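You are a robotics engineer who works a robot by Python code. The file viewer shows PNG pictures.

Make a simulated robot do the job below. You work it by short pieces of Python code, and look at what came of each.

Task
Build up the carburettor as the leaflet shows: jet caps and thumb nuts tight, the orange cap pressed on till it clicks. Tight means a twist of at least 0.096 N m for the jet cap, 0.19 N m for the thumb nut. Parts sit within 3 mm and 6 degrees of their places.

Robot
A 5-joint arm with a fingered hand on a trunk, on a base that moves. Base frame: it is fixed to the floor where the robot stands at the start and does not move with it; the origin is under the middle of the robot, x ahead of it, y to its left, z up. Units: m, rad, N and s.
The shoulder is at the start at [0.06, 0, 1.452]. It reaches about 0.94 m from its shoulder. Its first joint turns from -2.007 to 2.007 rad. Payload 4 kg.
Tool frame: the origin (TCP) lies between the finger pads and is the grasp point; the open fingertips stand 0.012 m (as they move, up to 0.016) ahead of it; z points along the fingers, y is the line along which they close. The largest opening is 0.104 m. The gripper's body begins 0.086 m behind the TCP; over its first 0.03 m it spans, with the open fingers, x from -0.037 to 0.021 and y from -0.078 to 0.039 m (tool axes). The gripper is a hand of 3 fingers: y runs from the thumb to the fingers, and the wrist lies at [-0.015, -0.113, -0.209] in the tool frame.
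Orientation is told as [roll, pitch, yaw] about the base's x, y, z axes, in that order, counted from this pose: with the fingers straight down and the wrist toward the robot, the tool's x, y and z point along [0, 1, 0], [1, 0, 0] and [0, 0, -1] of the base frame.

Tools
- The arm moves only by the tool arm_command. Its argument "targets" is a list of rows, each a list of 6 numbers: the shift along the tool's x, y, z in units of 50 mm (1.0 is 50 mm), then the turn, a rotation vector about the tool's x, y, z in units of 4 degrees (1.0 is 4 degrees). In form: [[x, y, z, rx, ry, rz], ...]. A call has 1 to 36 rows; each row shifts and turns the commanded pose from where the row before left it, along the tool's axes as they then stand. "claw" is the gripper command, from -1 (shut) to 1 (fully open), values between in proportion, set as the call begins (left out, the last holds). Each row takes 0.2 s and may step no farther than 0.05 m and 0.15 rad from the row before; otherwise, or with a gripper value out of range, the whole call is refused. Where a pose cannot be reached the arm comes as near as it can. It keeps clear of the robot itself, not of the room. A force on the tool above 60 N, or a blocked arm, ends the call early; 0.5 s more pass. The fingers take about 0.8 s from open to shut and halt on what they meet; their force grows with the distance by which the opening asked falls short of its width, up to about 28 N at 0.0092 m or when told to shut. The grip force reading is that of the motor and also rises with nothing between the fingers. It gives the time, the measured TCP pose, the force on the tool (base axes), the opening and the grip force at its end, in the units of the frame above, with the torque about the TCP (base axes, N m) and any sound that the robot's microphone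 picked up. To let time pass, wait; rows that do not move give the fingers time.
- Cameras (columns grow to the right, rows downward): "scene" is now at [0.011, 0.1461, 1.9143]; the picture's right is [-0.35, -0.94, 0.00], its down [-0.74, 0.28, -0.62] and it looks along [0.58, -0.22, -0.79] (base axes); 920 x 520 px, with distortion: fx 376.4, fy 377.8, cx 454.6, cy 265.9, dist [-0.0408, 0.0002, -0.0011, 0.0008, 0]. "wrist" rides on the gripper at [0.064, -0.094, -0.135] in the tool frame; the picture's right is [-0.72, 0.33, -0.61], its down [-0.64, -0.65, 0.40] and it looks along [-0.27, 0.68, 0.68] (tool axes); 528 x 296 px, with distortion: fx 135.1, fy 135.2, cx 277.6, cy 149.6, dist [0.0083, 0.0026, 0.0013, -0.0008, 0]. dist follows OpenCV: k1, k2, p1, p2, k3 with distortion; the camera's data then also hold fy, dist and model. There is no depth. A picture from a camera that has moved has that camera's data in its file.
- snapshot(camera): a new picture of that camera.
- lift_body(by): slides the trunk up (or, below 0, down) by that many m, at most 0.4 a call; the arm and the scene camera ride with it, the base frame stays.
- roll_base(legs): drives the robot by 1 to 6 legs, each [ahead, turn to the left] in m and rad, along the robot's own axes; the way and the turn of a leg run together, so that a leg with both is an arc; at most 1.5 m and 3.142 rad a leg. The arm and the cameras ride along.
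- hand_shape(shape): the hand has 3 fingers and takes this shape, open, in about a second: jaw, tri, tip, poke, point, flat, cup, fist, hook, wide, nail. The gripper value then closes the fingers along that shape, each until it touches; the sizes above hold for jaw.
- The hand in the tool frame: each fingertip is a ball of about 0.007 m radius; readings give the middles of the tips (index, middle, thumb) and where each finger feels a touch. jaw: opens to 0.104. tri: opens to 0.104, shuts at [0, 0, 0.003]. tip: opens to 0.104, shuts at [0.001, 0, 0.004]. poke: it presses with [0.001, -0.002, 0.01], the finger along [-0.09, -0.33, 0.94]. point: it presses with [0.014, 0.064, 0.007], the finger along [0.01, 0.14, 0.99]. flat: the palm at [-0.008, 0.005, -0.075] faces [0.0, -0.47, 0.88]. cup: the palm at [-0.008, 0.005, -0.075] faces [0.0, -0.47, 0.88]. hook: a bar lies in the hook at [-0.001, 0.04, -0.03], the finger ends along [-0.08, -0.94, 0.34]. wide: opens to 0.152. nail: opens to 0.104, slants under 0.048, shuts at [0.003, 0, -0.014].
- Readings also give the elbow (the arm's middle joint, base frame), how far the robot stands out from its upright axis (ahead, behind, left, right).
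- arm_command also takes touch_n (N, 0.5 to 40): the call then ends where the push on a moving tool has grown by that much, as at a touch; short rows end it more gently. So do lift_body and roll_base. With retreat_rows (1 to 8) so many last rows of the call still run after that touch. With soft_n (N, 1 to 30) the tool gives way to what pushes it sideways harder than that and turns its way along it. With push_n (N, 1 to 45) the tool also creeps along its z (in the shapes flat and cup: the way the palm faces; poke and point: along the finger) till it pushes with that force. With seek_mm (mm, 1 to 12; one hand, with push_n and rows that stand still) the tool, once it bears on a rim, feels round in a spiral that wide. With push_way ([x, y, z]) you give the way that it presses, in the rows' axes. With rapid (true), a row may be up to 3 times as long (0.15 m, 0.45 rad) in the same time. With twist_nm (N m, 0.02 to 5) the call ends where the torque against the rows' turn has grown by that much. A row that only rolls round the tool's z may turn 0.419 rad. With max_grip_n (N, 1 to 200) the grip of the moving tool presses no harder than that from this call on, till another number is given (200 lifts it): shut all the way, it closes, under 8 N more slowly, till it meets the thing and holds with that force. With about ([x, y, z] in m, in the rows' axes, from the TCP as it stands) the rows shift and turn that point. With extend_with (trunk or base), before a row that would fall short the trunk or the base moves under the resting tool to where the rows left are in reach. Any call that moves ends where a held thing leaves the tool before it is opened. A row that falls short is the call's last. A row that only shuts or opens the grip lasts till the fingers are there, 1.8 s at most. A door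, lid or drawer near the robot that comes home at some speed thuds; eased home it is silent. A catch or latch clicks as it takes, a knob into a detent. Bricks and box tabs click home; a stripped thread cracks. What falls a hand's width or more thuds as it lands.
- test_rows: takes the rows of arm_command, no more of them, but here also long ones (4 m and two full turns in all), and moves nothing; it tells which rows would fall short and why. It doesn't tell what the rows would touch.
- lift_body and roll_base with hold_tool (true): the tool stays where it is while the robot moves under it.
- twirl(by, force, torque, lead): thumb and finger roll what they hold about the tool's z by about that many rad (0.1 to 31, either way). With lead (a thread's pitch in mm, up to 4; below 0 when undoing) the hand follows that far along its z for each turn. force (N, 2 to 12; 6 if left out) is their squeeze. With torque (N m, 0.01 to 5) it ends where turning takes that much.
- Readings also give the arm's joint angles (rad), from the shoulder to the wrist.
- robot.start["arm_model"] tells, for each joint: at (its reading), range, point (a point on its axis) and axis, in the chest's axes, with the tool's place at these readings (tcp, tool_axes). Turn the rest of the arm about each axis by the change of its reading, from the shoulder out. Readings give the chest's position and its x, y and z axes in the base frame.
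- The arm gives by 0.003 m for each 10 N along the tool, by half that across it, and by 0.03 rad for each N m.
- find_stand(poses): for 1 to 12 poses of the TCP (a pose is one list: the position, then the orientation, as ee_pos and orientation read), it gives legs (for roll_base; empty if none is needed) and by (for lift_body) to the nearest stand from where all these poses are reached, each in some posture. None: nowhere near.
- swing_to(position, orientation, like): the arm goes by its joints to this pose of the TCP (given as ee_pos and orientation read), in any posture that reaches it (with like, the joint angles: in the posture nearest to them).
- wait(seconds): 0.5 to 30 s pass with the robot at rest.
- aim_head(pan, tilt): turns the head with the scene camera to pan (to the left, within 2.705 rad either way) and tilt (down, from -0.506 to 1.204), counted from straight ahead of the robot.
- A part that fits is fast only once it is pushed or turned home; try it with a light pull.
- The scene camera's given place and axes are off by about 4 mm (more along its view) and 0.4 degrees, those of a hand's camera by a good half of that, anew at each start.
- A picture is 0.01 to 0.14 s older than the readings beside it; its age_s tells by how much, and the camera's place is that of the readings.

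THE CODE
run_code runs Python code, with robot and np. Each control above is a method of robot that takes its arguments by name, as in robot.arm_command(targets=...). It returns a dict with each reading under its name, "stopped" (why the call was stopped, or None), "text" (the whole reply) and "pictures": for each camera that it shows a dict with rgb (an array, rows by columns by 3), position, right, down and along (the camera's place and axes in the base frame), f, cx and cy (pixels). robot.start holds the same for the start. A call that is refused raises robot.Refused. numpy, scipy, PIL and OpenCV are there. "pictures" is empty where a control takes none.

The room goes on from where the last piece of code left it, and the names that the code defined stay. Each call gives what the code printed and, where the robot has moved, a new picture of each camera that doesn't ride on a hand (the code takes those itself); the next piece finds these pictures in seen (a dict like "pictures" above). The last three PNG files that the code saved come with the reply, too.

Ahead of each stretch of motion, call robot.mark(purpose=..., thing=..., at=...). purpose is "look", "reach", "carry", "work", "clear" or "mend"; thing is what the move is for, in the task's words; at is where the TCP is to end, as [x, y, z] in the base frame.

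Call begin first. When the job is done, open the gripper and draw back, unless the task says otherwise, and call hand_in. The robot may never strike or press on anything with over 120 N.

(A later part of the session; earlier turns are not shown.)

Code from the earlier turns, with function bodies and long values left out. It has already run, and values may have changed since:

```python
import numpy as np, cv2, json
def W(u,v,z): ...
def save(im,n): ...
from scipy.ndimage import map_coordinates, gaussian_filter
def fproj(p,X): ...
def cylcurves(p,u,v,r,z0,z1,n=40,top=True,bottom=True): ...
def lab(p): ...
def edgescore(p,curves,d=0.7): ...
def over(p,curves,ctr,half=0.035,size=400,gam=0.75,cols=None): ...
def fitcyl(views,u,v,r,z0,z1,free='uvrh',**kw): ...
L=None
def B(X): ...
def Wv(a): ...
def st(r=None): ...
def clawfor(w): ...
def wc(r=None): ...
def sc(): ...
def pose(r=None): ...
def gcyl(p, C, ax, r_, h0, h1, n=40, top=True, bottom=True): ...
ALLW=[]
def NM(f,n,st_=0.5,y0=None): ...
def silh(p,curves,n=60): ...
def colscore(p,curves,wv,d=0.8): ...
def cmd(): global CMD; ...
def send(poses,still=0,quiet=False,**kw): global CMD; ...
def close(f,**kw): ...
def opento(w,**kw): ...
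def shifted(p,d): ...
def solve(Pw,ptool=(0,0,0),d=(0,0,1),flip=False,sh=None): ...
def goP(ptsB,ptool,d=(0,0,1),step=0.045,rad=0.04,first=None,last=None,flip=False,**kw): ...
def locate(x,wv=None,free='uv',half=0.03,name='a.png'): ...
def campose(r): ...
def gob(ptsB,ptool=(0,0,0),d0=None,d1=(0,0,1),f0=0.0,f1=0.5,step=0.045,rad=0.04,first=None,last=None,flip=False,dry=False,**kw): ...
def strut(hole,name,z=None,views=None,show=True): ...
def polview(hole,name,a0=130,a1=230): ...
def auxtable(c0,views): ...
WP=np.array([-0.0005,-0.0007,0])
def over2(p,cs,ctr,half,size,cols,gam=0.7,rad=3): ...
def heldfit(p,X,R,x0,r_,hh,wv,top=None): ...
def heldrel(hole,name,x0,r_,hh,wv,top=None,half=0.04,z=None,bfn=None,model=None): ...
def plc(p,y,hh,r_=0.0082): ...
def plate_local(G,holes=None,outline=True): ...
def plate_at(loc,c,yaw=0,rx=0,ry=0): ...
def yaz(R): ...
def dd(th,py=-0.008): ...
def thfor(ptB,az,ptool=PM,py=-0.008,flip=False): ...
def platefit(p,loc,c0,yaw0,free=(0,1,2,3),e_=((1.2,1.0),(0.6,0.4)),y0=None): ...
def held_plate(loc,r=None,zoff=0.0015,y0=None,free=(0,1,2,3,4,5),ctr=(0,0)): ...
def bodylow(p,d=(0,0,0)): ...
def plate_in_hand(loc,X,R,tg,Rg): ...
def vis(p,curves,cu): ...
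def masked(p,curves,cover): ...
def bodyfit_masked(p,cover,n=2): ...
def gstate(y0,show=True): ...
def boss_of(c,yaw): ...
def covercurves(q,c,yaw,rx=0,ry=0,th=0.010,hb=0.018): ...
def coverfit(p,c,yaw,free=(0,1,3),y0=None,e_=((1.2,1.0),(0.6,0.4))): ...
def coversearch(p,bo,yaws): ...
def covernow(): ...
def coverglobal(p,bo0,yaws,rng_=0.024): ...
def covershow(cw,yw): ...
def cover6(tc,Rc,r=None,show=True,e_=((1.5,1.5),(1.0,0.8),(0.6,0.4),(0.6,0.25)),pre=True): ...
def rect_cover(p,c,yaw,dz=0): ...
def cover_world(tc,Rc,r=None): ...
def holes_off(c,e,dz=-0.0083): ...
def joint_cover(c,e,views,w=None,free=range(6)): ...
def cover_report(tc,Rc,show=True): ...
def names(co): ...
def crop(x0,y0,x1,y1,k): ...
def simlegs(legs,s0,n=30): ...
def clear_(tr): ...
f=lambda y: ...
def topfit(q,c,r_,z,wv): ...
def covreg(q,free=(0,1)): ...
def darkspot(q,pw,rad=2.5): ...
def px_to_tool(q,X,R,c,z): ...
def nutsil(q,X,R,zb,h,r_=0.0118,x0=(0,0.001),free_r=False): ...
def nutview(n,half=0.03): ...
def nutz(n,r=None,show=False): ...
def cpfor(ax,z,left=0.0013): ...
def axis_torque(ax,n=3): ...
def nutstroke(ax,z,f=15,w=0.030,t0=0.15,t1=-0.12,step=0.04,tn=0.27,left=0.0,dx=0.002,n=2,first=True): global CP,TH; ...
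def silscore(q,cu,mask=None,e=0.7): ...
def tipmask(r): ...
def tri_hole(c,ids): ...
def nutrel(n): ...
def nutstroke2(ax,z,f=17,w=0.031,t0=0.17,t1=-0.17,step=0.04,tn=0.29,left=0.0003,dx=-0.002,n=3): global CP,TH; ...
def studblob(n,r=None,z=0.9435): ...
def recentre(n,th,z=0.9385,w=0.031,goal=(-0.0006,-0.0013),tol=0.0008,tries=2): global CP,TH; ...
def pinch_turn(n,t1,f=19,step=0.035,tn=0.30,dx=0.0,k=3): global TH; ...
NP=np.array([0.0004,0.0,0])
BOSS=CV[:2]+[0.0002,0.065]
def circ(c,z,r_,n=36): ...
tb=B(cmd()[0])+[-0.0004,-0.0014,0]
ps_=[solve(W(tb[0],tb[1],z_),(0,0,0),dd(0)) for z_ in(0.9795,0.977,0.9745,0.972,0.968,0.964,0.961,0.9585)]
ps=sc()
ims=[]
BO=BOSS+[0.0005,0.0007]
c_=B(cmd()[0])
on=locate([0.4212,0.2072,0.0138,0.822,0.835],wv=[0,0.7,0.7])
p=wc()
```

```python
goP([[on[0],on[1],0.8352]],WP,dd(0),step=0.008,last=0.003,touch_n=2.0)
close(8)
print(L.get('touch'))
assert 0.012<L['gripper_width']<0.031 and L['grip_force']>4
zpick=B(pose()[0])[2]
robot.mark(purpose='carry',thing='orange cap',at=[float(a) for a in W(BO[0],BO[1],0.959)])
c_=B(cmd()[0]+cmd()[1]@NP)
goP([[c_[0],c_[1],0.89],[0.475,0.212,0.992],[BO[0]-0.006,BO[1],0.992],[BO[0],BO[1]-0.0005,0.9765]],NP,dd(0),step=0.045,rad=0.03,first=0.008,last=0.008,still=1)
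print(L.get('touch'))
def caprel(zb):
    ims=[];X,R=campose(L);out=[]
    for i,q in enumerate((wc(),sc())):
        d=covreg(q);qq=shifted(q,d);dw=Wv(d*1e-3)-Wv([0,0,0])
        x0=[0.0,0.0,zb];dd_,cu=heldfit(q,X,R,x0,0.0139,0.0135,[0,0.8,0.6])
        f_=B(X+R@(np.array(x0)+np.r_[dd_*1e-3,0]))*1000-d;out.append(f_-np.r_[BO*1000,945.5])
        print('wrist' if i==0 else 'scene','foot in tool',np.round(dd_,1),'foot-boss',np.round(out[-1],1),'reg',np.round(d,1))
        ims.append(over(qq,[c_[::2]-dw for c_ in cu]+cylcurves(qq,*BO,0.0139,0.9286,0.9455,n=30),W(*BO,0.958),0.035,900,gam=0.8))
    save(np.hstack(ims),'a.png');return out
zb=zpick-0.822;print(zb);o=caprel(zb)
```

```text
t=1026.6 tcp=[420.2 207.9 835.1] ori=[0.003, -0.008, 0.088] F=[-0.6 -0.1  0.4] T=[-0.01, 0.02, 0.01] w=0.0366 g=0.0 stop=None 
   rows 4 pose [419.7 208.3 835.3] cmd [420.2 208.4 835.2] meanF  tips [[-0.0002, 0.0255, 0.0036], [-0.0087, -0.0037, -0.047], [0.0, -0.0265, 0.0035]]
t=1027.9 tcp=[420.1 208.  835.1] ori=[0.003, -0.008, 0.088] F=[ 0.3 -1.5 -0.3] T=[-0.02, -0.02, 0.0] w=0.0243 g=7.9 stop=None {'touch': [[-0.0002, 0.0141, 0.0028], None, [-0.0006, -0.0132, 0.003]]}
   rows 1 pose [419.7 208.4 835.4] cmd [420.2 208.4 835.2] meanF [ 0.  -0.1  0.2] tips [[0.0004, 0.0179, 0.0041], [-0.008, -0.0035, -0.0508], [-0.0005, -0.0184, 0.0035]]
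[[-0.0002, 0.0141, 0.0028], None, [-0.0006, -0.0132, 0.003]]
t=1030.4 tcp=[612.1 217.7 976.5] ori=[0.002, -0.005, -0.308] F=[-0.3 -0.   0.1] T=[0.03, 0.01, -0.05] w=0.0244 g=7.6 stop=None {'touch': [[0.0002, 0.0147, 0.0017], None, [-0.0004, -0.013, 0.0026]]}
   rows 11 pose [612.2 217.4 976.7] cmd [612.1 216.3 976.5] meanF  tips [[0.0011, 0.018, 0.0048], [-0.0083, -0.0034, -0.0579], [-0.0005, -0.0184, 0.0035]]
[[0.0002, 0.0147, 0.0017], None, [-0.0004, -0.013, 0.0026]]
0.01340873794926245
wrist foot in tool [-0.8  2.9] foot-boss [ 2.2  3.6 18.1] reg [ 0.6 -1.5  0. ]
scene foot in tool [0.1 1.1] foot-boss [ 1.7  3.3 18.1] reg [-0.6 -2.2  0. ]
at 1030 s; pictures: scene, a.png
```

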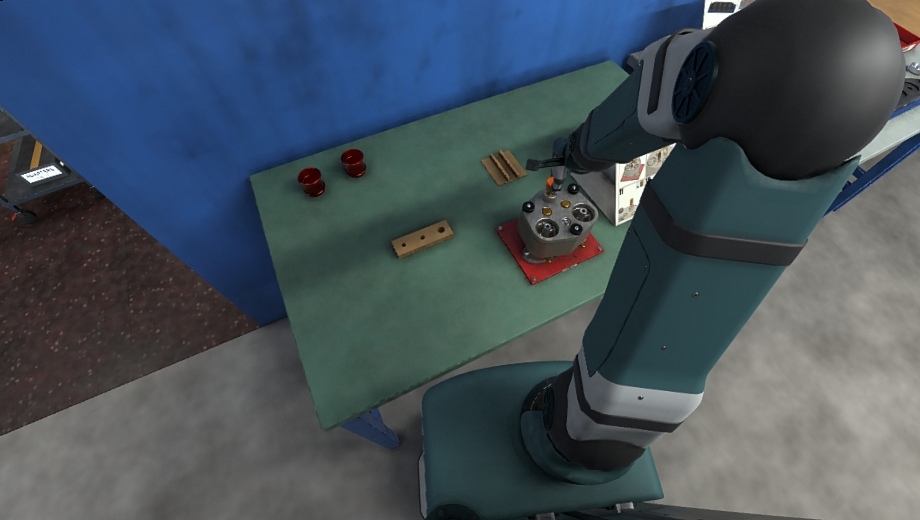

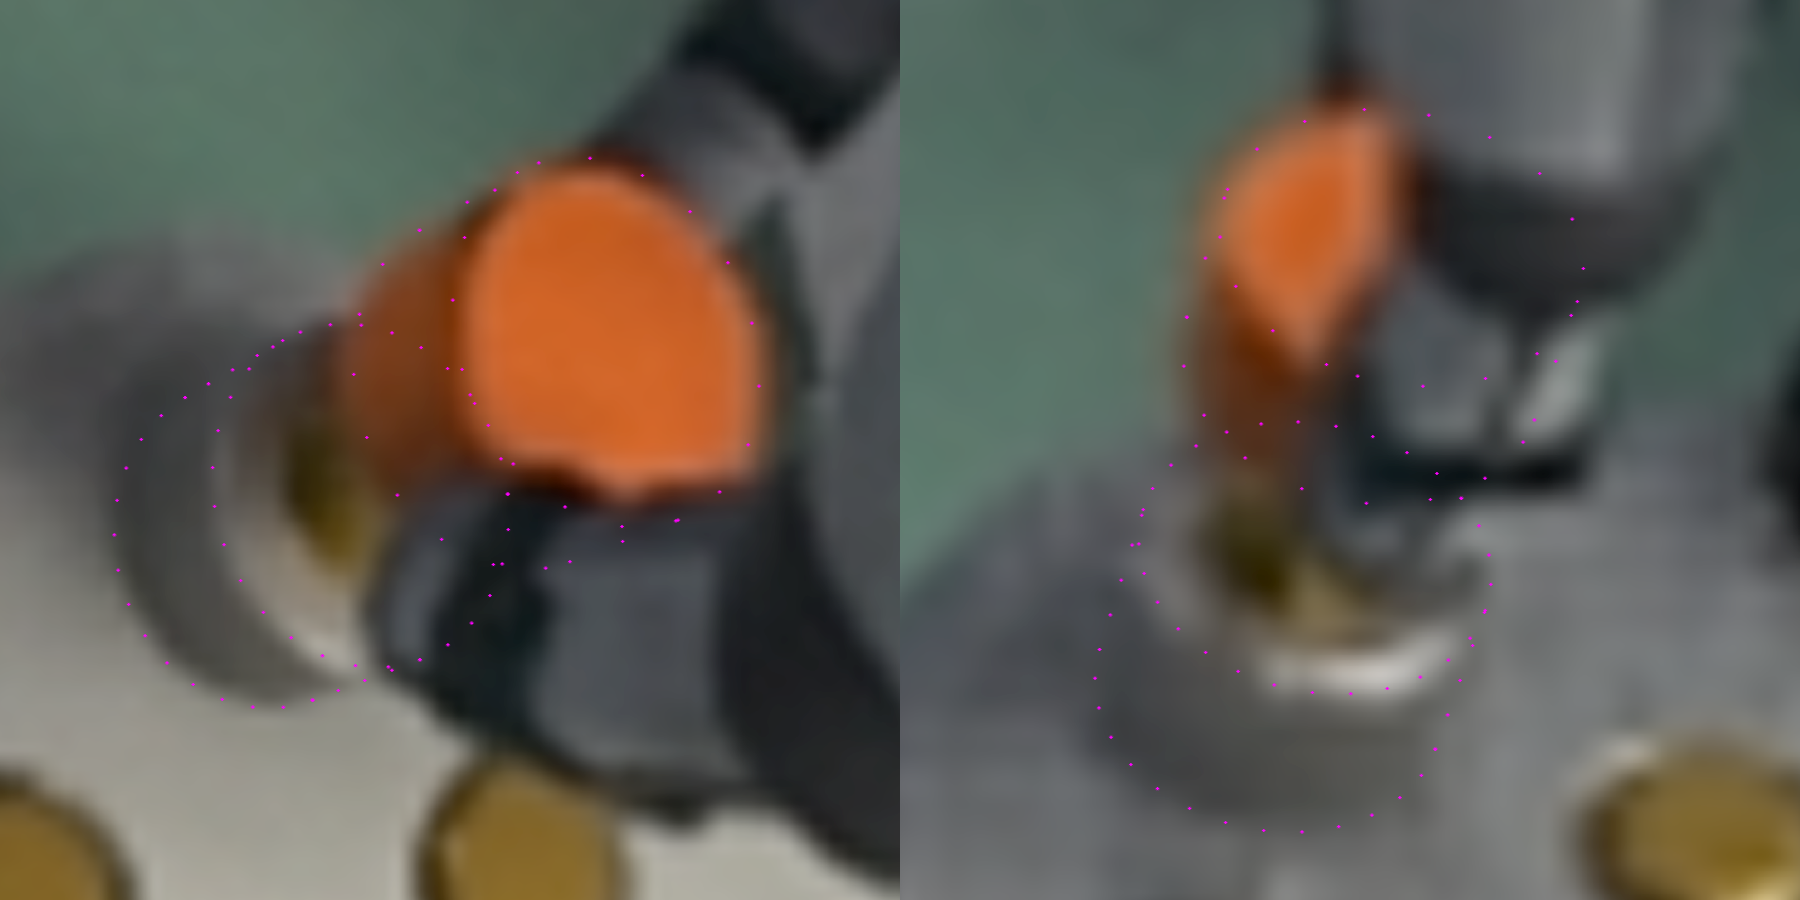

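```python
for r in ALLW[-8:]:
    if r['time'] in (1019.9,1021.8,1023.1,1030.4):
        p=wc(r);X,R=campose(r);d=covreg(p);d3=covreg(p,(0,1,2))
        print(r['time'],'campose',np.round(B(X)*1000,1),'ee',np.round(B(np.array(r['ee_pos']))*1000,1),'reg',np.round(d,1),np.round(d3,1),'boss in tool',np.round(R.T@(Wv(np.r_[BO,0.9455]+d*1e-3)-X)*1000,1),r.get('touch'))
p=wc();X,R=campose(L);m=tipmask(L)
def capsil(q,zb,y,m):
    cu=gcyl(q,X+R@[y[0]*1e-3,y[1]*1e-3,zb],-R[:,2],0.0139+y[2]*1e-3,0,0.0135+y[3]*1e-3,n=60)
    s_,nn=silh(q,cu);F=lab(q)@np.array([0,0.8,0.6],np.float32);ok=m(s_);a=s_-0.8*nn;b=s_+0.8*nn
    g=map_coordinates(F,[a[:,1],a[:,0]],order=1)-map_coordinates(F,[b[:,1],b[:,0]],order=1)
    return np.mean(np.sqrt(np.maximum(g[ok],0)+1))+0.4*edgescore(q,[cu[0]],0.7),cu
for zb_ in (0.0134,0.0144):
    y=NM(lambda y:-capsil(p,zb_,y,m)[0],4,1.0);print(zb_,np.round(y+[0,0,13.9,13.5],1))
# the same cap on the bench, hover picture
r=[r for r in ALLW if r['time']==1025.3][0];q=wc(r);Xs,Rs=X,R;X,R=campose(r);zt=(R.T@(W(0.4218,0.208,0.822)-X))[2]
y=NM(lambda y:-capsil(q,zt,y,tipmask(r))[0],4,1.0);print('bench',np.round(y+[0,0,13.9,13.5],1))
r=[r for r in ALLW if r['time']==1027.9][0];q=wc(r);X,R=campose(r);zt=(R.T@(W(0.4218,0.208,0.822)-X))[2]
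y=NM(lambda y:-capsil(q,zt,y,tipmask(r))[0],4,1.0);print('pinched on bench',zt,np.round(y+[0,0,13.9,13.5],1))
save(np.hstack([over(q,[],X+R@[0,0,0.006],0.03,800,gam=0.8),over(p,[],Xs+Rs@[0,0,0.006],0.03,800,gam=0.8)]),'a.png')
```

```text
1019.9 campose [610.8 216.4 983.5] ee [611.8 215.9 983.8] reg [ 0.2 -1.1  0. ] [-0.1 -0.9  0.6] boss in tool [-1.3 -0.  38. ] [[0.0012, 0.0087, 0.0035], None, [0.0005, -0.0053, 0.0031]]
1021.8 campose [610.5 215.3 958.7] ee [611.3 215.7 959.4] reg [-0.5 -0.8  0. ] [-0.4 -0.8 -0.2] boss in tool [-0.2  1.1 13.2] [[0.0013, 0.0085, 0.0029], None, [0.0005, -0.0053, 0.0023]]
1023.1 campose [610.6 215.6 958.8] ee [611.5 216.  959.6] reg [-0.4 -0.8  0. ] [-0.3 -0.8 -0.2] boss in tool [-0.3  0.9 13.3] None
1030.4 campose [612.3 217.  977. ] ee [612.1 217.7 976.5] reg [ 0.6 -1.5  0. ] [ 0.4 -1.3  0.7] boss in tool [-1.  -1.4 31.4] [[0.0002, 0.0147, 0.0017], None, [-0.0004, -0.013, 0.0026]]
0.0134 [ 0.5  1.4 12.6 17.2]
0.0144 [-0.5  2.5 12.8 16.4]
bench [ 0.7 -0.3 13.3 14.7]
pinched on bench 0.013706016737115549 [ 0.5  1.8 12.5 16.9]
at 1030 s; pictures: a.png
```

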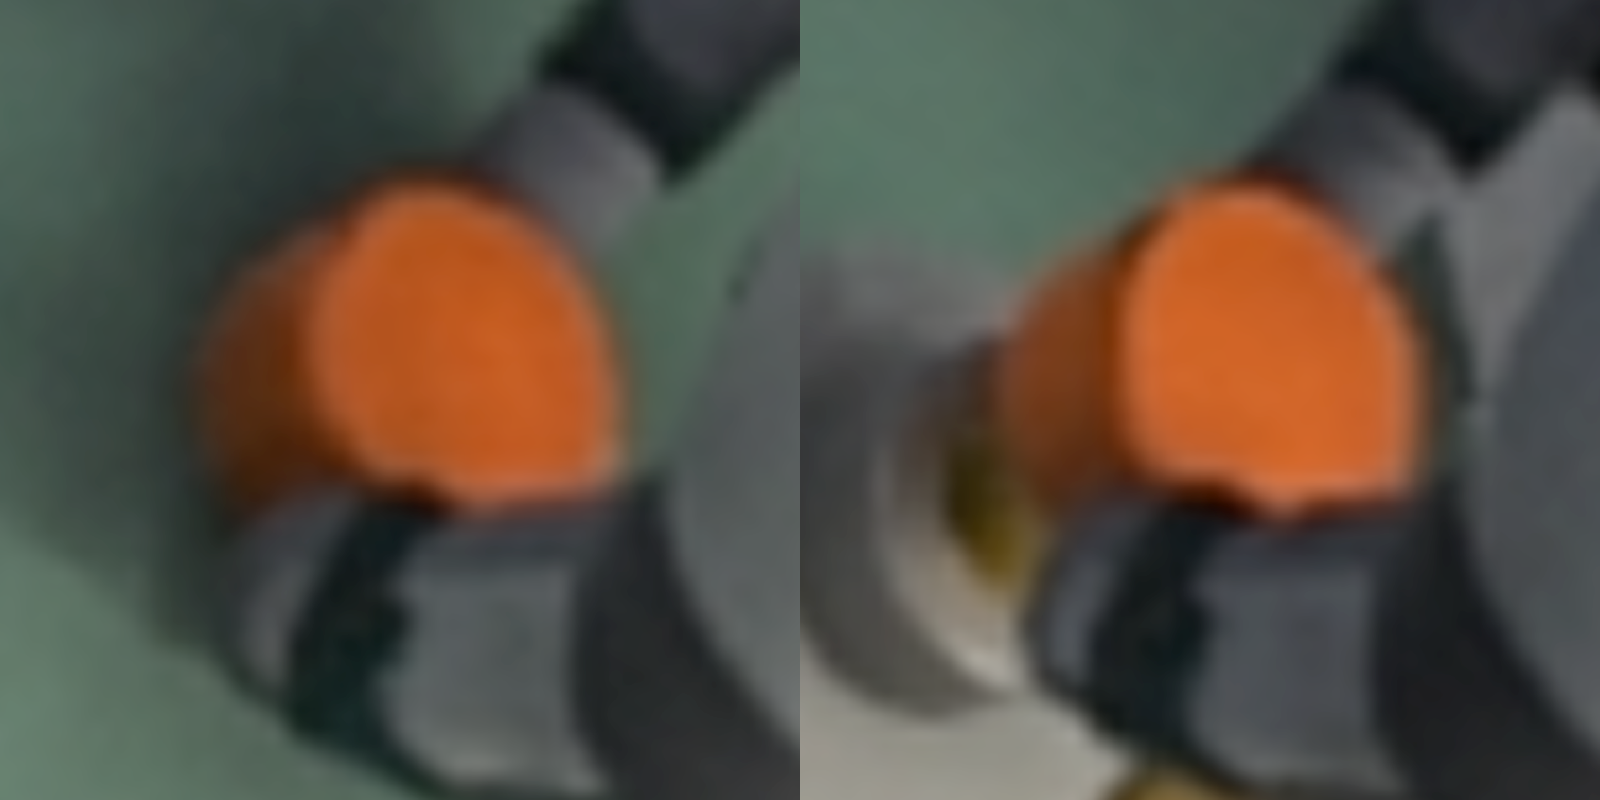

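```python
Xc,Rc_=cmd();tb=B(Xc+Rc_@[-0.0004,-0.0017,0])
ps_=[solve(W(tb[0],tb[1],z_),(0,0,0),dd(0)) for z_ in(0.974,0.9712,0.9685,0.9655,0.9625,0.9598,0.957,0.955)]
send(ps_,touch_n=3.0)
print(L.get('touch'),L.get('sound'))
o=caprel(zb)
```

```text
t=1032.6 tcp=[610.2 214.5 960.4] ori=[0.001, -0.008, -0.307] F=[0.3 0.9 0.9] T=[-0.03, -0.04, 0.0] w=0.0228 g=8.8 stop=stopped in row 8: the force on the tool changed by as much as was asked; the commanded pose now lies on the row's line, as far along as the tool got {'touch': [[0.0007, 0.0134, 0.0014], None, [0.0011, -0.0133, 0.0005]]}
   rows 8 pose [610.6 214.1 960.1] cmd None meanF  tips [[0.0008, 0.0145, 0.0033], [-0.0076, -0.0018, -0.0588], [0.0001, -0.0153, 0.0025]]
[[0.0007, 0.0134, 0.0014], None, [0.0011, -0.0133, 0.0005]] None
wrist foot in tool [-2.3  4.2] foot-boss [2.8 1.6 0.8] reg [ 0.7 -2.5  0. ]
scene foot in tool [0.1 3.2] foot-boss [1.6 1.9 0.8] reg [-0.7 -2.3  0. ]
at 1033 s; pictures: scene, a.png
```

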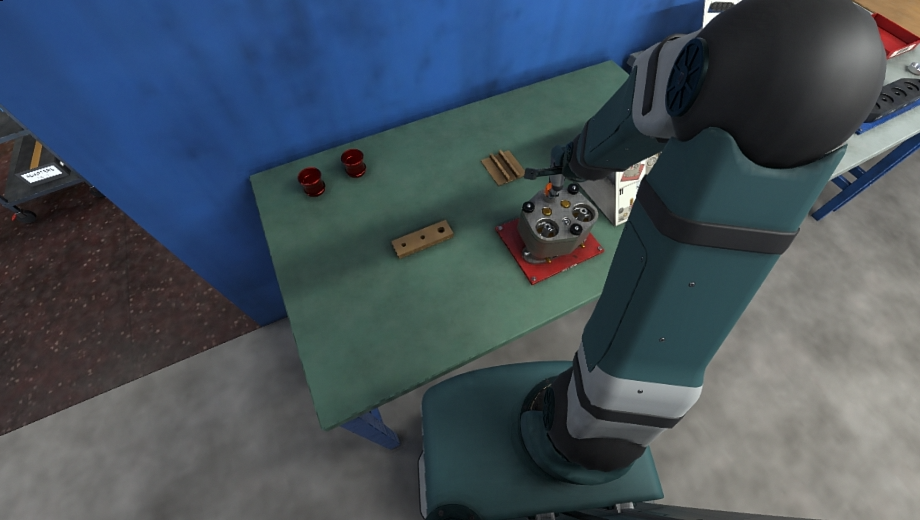

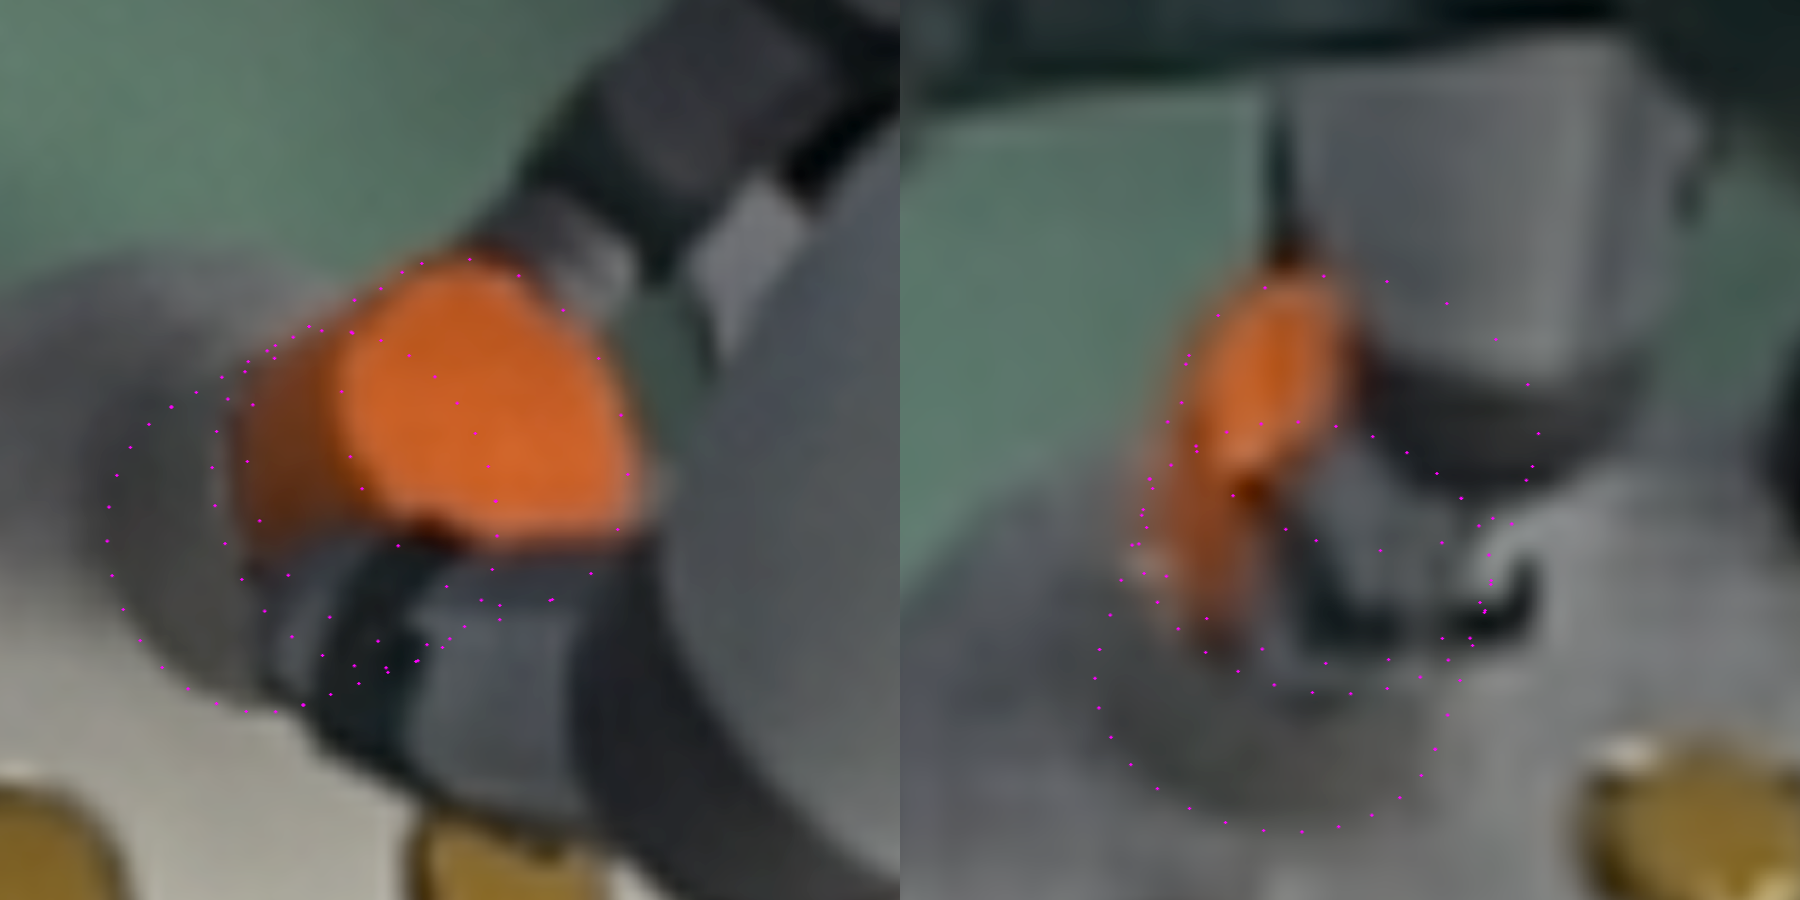

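```python
Xc,Rc_=cmd();tb=B(Xc);print(tb*1000)
robot.mark(purpose='work',thing='orange cap',at=[float(a) for a in W(tb[0],tb[1],0.957)])
ps_=[solve(W(tb[0],tb[1],tb[2]-z_*1e-3),(0,0,0),dd(0)) for z_ in(0.5,2,3.5,5,6.5,8)]
send(ps_,touch_n=16.0,max_grip_n=15)
print(L['text'])
o=caprel(zb)
```

```text
[611.6271 214.6836 958.9586]
t=1034.2 tcp=[612.9 213.4 955.1] ori=[-0.001, -0.012, -0.309] F=[-1.  -2.4  8.1] T=[-0.05, 0.02, 0.01] w=0.0215 g=14.5 stop=None {'touch': [[0.0013, 0.0132, 0.003], None, [0.0, -0.0136, 0.0028]], 'heard': 'snap'}
   rows 6 pose [612.8 213.3 955.8] cmd [611.6 214.7 951. ] meanF  tips [[0.0008, 0.0133, 0.0037], [-0.0076, -0.0018, -0.0588], [0.0001, -0.0153, 0.0025]]
time: 1034.2
ee_pos: [0.7485, -0.3337, 0.9551]
orientation: [-0.001, -0.012, -0.309]
force: [-2.6, 0.3, 8.1]
wrist_torque: [-0.05, 0.02, 0.01]
gripper_width: 0.0215
grip_force: 14.5
shape: tip
fingertips: [[0.0008, 0.0133, 0.0037], [-0.0076, -0.0018, -0.0588], [0.0001, -0.0153, 0.0025]]
touch: [[0.0013, 0.0132, 0.003], -, [0.0, -0.0136, 0.0028]]
joint angles: [0.234, 0.293, 0.0, 2.264, 0.0, -0.073, -0.002]
elbow: [0.4194, -0.2418, 1.4377]
joints allow a turn about the tool's z of: [0.0, 0.0]
trunk travel left (down, up): [-0.637, 0.353]
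robot x, y, heading: [0.2336, -0.1974, -0.079]
stands out: [0.57, 0.286, 0.326, 0.326]
chest position: [0.2301, -0.1973, 1.1237]
chest axes: [[0.997, -0.0778, 0.0009], [0.0778, 0.997, 0.0], [-0.0009, 0.0001, 1.0]]
head pan, tilt: [-0.098, 1.052]
heard: snap
wrist foot in tool [-0.5  6.6] foot-boss [ 4.4  3.5 -2.3] reg [ 0.7 -2.   0. ]
scene foot in tool [1.8 4.6] foot-boss [ 2.6  3.3 -2.3] reg [-0.6 -2.1  0. ]
at 1034 s; pictures: scene, a.png
```

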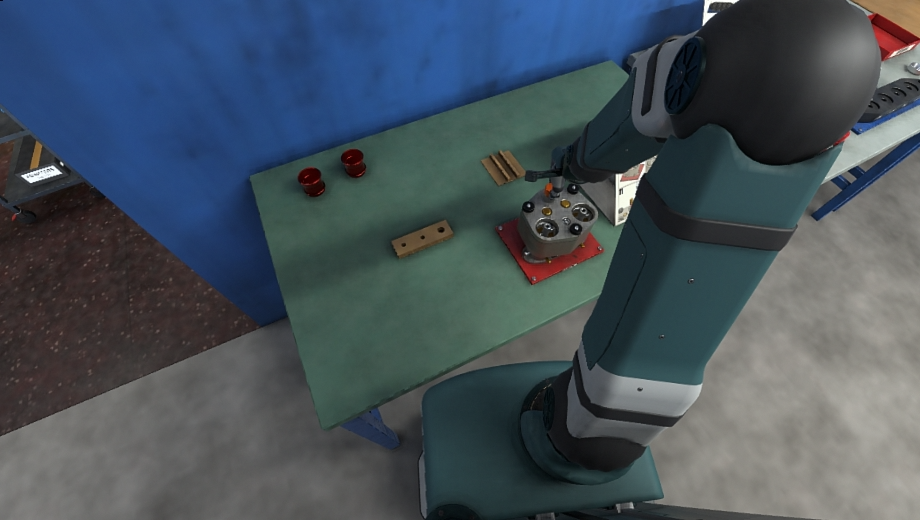

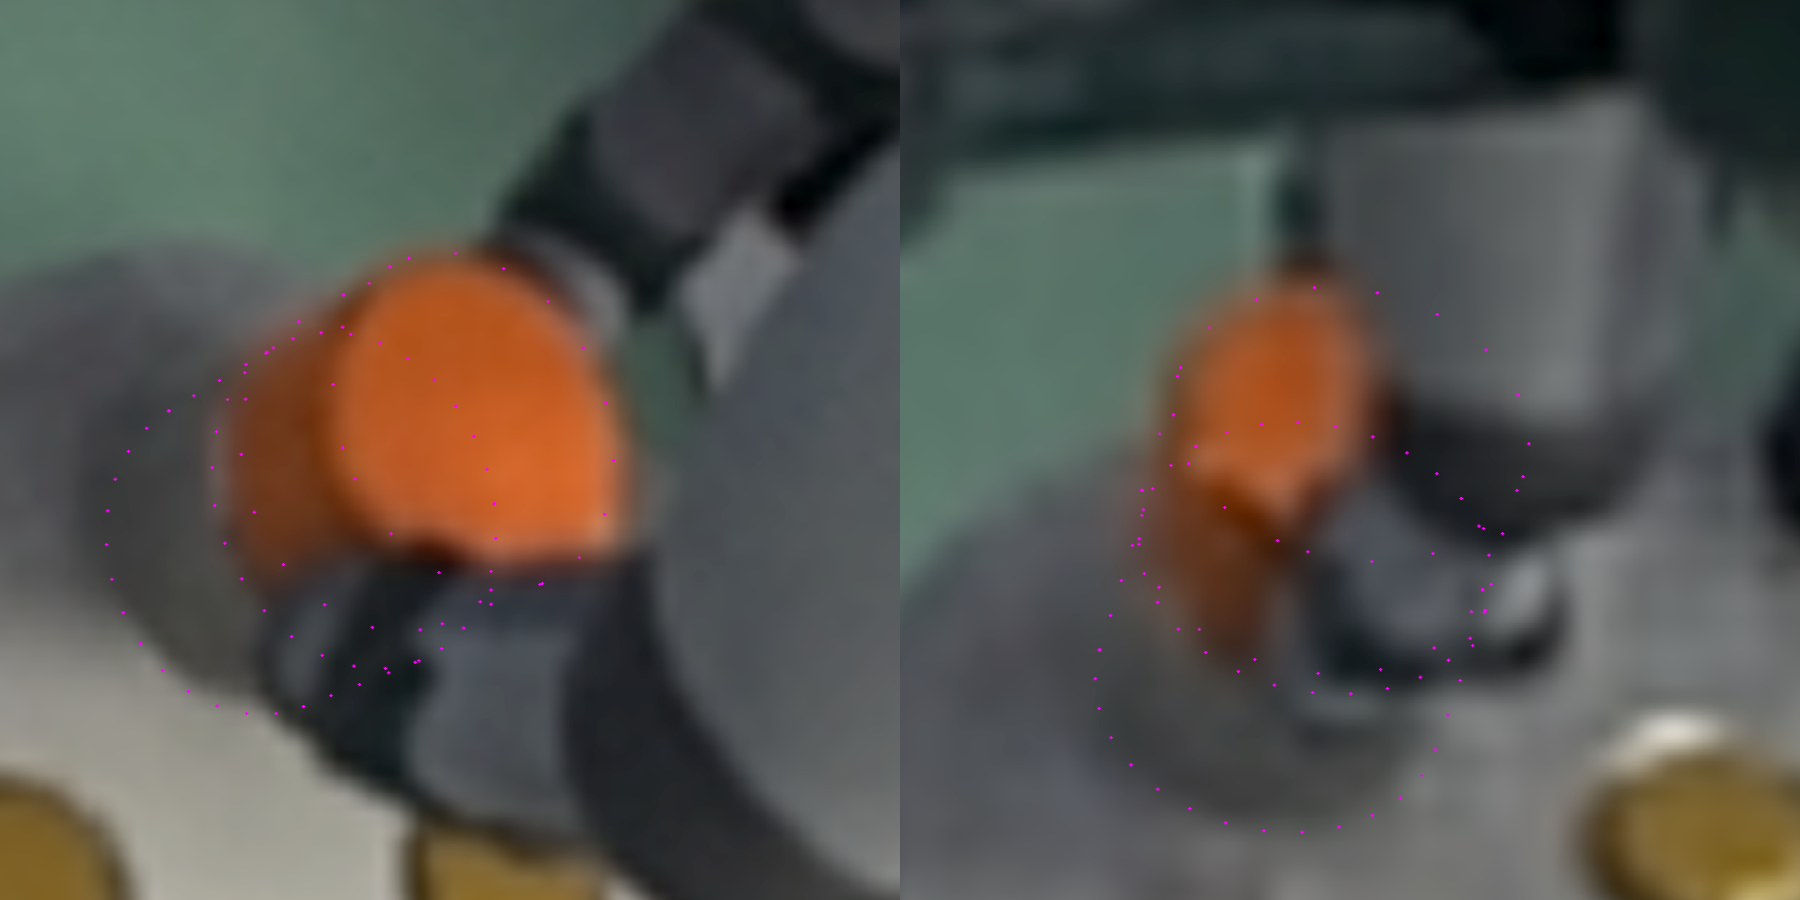

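```python
a_=B(pose()[0]);tb=B(cmd()[0])
ps_=[solve(W(tb[0]+0.0004,tb[1]-0.0004,z_),(0,0,0),dd(0)) for z_ in(0.954,0.9562,0.958)]
send(ps_,still=2)
print(L.get('heard'),L.get('mean force'))
def captop():
    ims=[]
    for q in (wc(),sc()):
        d=covreg(q);qq=shifted(q,d)
        zs=np.arange(0.953,0.968,0.0002);z=zs[np.argmax([colscore(qq,cylcurves(qq,*BO,0.0136,z-0.015,z),[0,0.8,0.6]) for z in zs])];print('cap top',round(z*1000,1))
        ims.append(over(qq,cylcurves(qq,*BO,0.0136,z-0.015,z,n=24),W(*BO,0.95),0.035,900,gam=0.8))
    save(np.hstack(ims),'a.png')
captop()
```

```text
t=1035.9 tcp=[611.4 214.3 957.5] ori=[0.0, -0.008, -0.309] F=[-1.9  1.4 -1.4] T=[0.01, -0.03, -0.01] w=0.0193 g=15.7 stop=None {'touch': [[0.0001, 0.0127, 0.0034], None, [0.0005, -0.0126, 0.0019]]}
   rows 5 pose [611.8 214.1 957.4] cmd [612.  214.3 958. ] meanF [-0.8 -0.4 -1.2] tips [[0.0003, 0.013, 0.0029], [-0.0076, -0.0018, -0.0588], [0.0001, -0.0153, 0.0025]]
None [-0.58, 0.66, -1.15]
cap top 961.6
cap top 961.4
at 1036 s; pictures: scene, a.png
```

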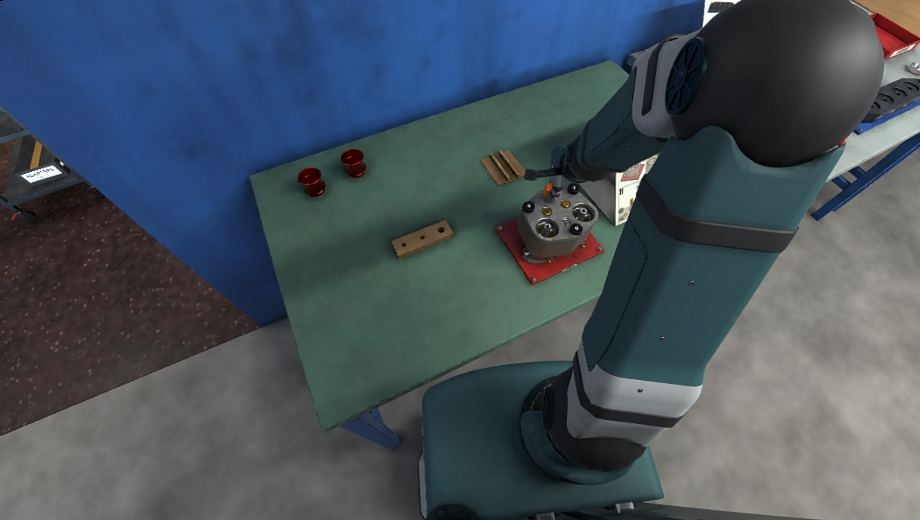

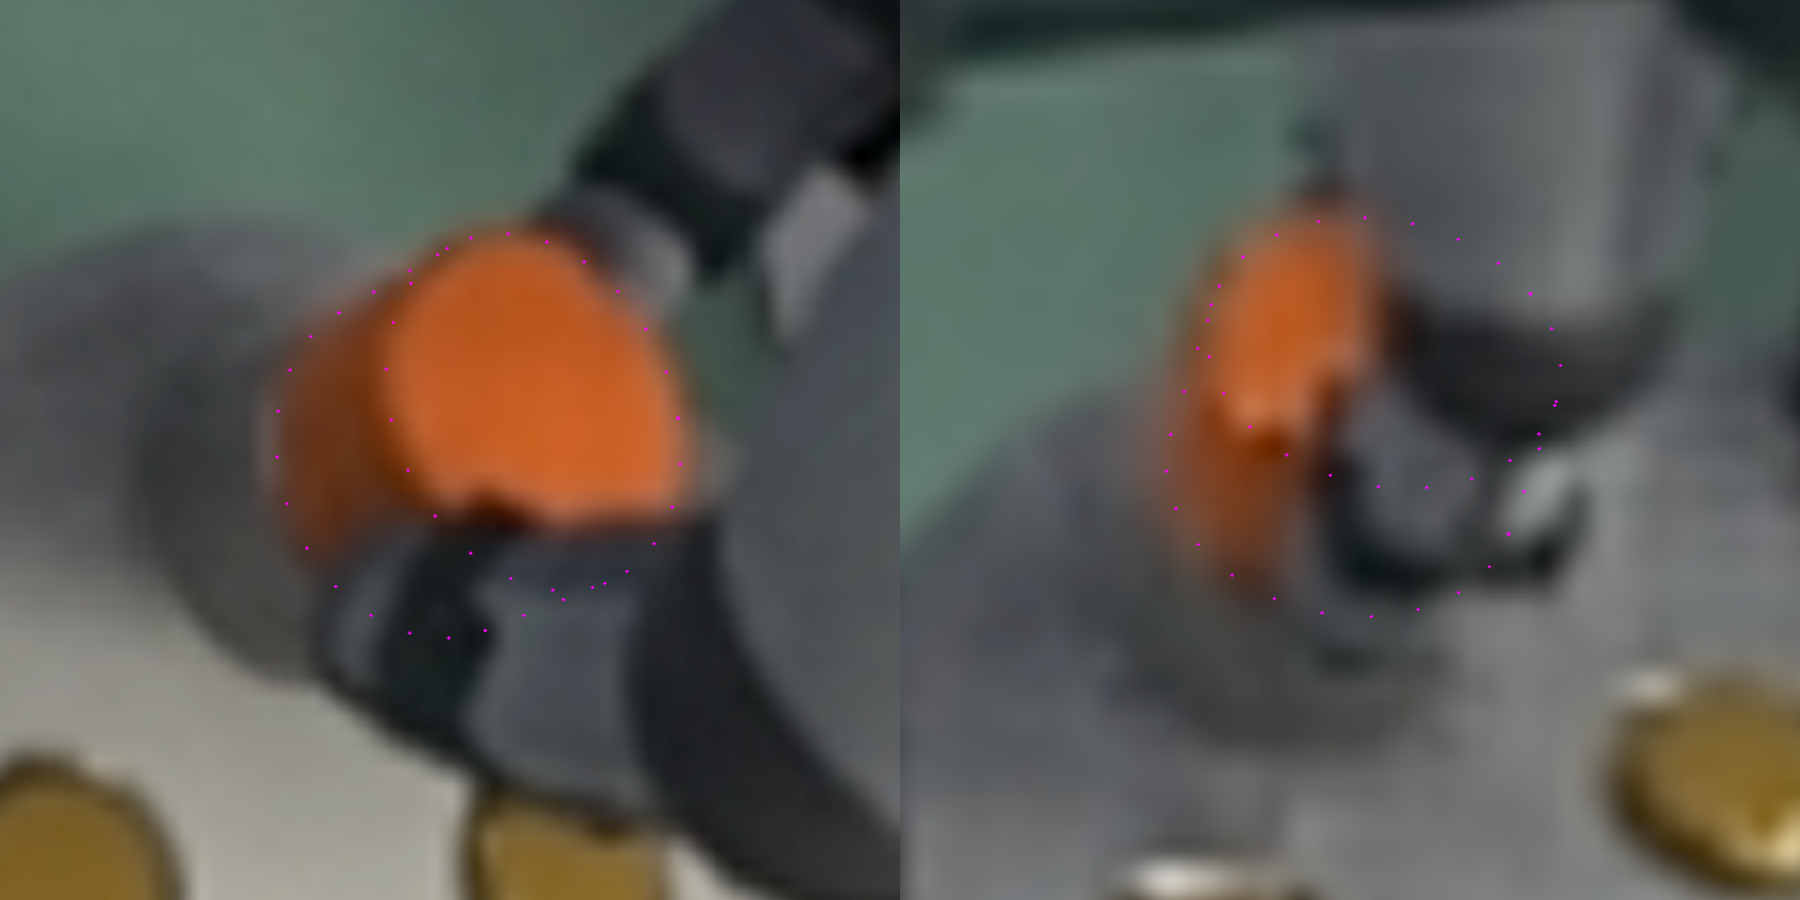

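```python
import inspect
st()
print(L['text'])
```

```text
t=1035.9 tcp=[611.4 214.3 957.5] ori=[0.0, -0.008, -0.309] F=[-1.9  1.4 -1.4] T=[0.01, -0.03, -0.01] w=0.0193 g=15.7 stop=None {'touch': [[0.0001, 0.0127, 0.0034], None, [0.0005, -0.0126, 0.0019]]}
time: 1035.9
ee_pos: [0.7489, -0.332, 0.9575]
orientation: [0.0, -0.008, -0.309]
force: [0.8, 2.2, -1.4]
mean force: [-0.58, 0.66, -1.15]
wrist_torque: [0.01, -0.03, -0.01]
gripper_width: 0.0193
grip_force: 15.7
shape: tip
fingertips: [[0.0003, 0.013, 0.0029], [-0.0076, -0.0018, -0.0588], [0.0001, -0.0153, 0.0025]]
touch: [[0.0001, 0.0127, 0.0034], -, [0.0005, -0.0126, 0.0019]]
joint angles: [0.23, 0.286, 0.0, 2.264, 0.0, -0.059, 0.0]
elbow: [0.4213, -0.2466, 1.4388]
joints allow a turn about the tool's z of: [0.0, 0.0]
trunk travel left (down, up): [-0.637, 0.353]
robot x, y, heading: [0.2336, -0.1974, -0.077]
stands out: [0.571, 0.286, 0.326, 0.326]
chest position: [0.2316, -0.1989, 1.1247]
chest axes: [[0.997, -0.0775, -0.0001], [0.0775, 0.997, -0.0002], [0.0001, 0.0002, 1.0]]
head pan, tilt: [-0.098, 1.052]
at 1036 s; pictures: none, as the robot has not moved
```

```python
X,R=cmd()
r=send([(X+np.array([0,0,0.001]),R)],still=2)
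print(L.get('heard'))
captop()
```

```text
t=1036.6 tcp=[611.5 214.1 957.8] ori=[-0.002, -0.008, -0.309] F=[-2.8  0.9 -5. ] T=[0.02, 0.0, 0.03] w=0.0194 g=15.4 stop=None {'touch': [[-0.0003, 0.0127, 0.0029], None, [0.0005, -0.013, 0.0017]]}
   rows 3 pose [612.  214.  957.7] cmd [612.  214.3 959. ] meanF [-2.3  1.1 -4.6] tips [[0.0003, 0.013, 0.0029], [-0.0076, -0.0018, -0.0588], [0.0001, -0.0153, 0.0025]]
None
cap top 961.8
cap top 961.6
at 1037 s; pictures: scene, a.png
```

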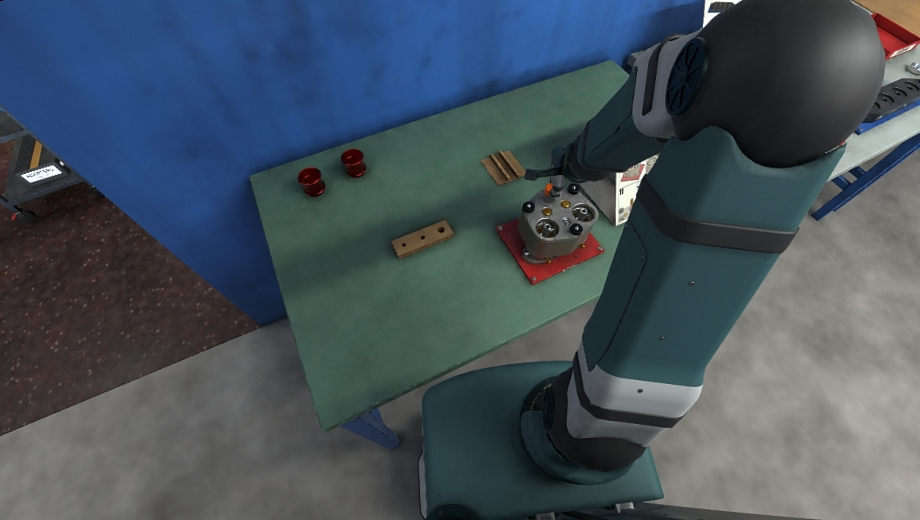

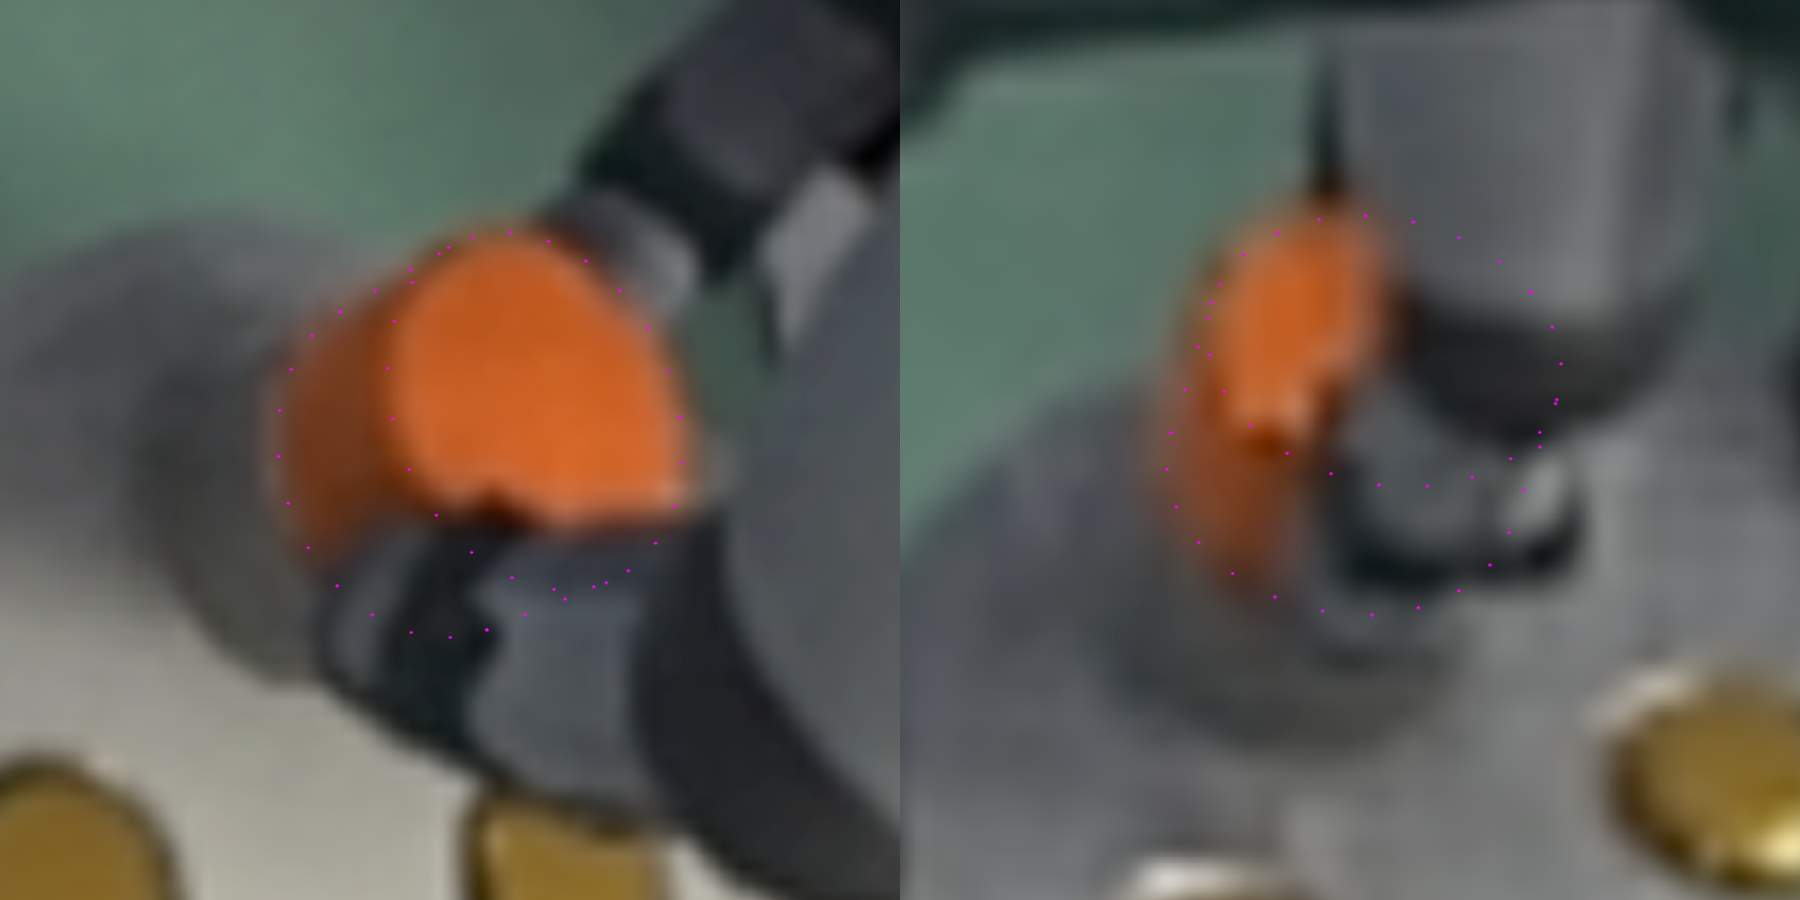

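```python
ps=sc()
ims=[over(ps,[],W(149e-3,577e-3,0.85),0.06,700,gam=0.6),over(ps,[],W(0.268,0.592,0.85),0.06,700,gam=0.6)]
save(np.hstack(ims),'a.png')
print(B(ps['position']))
import glob,os
print(sorted(glob.glob('*.png'))[:100], os.getcwd())
print(len(ALLW))
```

```text
[ 0.1879 -0.1748  1.5691]
['a.png', 'b.png', 'c.png', 's.png', 'w.png'] /workdir/runs/start0
269
at 1037 s; pictures: a.png
```

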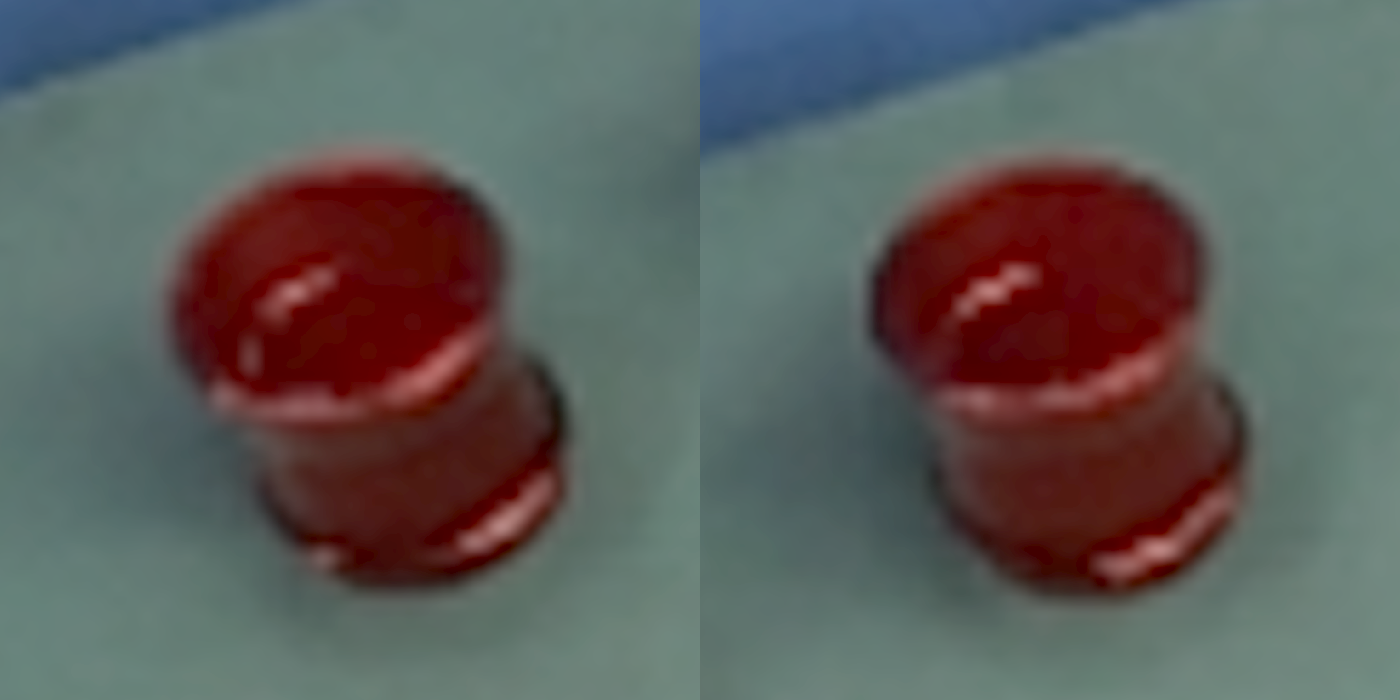

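```python
res=[]
for i,r in enumerate(ALLW):
    p=wc(r)
    for k,c in enumerate([(0.149,0.577),(0.268,0.592)]):
        P=W(*c,0.85);d=(P-p['position'])@np.array(p['along'])
        if d<0.05: continue
        q=fproj(p,P)
        if 20<q[0]<508 and 20<q[1]<276: res.append((d,i,k,np.round(q),np.round(B(p['position'])*1000)))
res.sort(key=lambda a:a[0])
for a in res[:25]: print(a)
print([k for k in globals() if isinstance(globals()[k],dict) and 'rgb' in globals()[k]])
```

```text
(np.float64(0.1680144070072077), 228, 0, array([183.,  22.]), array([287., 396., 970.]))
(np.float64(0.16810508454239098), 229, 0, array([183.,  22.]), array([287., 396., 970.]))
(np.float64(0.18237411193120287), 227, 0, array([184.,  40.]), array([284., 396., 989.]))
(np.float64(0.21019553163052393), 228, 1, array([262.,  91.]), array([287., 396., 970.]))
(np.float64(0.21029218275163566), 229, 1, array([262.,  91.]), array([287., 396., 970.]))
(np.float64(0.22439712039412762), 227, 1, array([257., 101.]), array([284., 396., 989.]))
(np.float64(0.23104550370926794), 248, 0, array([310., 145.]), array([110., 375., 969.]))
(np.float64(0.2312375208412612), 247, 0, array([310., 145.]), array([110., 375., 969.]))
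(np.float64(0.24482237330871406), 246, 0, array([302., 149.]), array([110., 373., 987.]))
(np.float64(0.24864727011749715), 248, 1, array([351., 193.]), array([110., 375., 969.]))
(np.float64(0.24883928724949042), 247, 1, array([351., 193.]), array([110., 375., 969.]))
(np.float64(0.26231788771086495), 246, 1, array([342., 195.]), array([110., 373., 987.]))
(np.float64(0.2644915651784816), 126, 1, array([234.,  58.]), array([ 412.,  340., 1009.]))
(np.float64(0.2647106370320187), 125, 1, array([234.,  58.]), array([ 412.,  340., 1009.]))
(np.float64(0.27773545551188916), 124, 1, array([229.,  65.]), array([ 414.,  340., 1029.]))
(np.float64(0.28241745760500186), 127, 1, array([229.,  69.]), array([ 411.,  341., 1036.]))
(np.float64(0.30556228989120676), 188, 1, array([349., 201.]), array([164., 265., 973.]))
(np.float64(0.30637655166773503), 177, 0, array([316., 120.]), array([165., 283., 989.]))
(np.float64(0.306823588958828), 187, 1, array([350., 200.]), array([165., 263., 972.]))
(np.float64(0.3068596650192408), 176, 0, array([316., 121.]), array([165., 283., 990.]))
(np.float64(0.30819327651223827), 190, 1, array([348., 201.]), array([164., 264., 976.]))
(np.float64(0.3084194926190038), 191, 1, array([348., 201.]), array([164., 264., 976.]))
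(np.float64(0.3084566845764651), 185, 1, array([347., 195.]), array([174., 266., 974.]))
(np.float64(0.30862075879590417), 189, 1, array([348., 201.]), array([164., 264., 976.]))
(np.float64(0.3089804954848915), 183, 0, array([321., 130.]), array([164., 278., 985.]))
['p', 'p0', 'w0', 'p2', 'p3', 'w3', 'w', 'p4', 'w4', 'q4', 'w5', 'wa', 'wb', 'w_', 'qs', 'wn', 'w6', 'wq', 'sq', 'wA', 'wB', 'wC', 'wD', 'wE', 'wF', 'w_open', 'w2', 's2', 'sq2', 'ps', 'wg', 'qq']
at 1037 s; pictures: none, as the robot has not moved
```

```python
ims=[]
for i,k in [(228,1),(227,0),(248,0),(248,1),(126,1),(246,0)]:
    c=[(0.149,0.577),(0.268,0.592)][k]
    ims.append(over(wc(ALLW[i]),[],W(*c,0.85),0.06,560,gam=0.6))
save(np.vstack([np.hstack(ims[:3]),np.hstack(ims[3:])]),'a.png')
```

```text
at 1037 s; pictures: a.png
```

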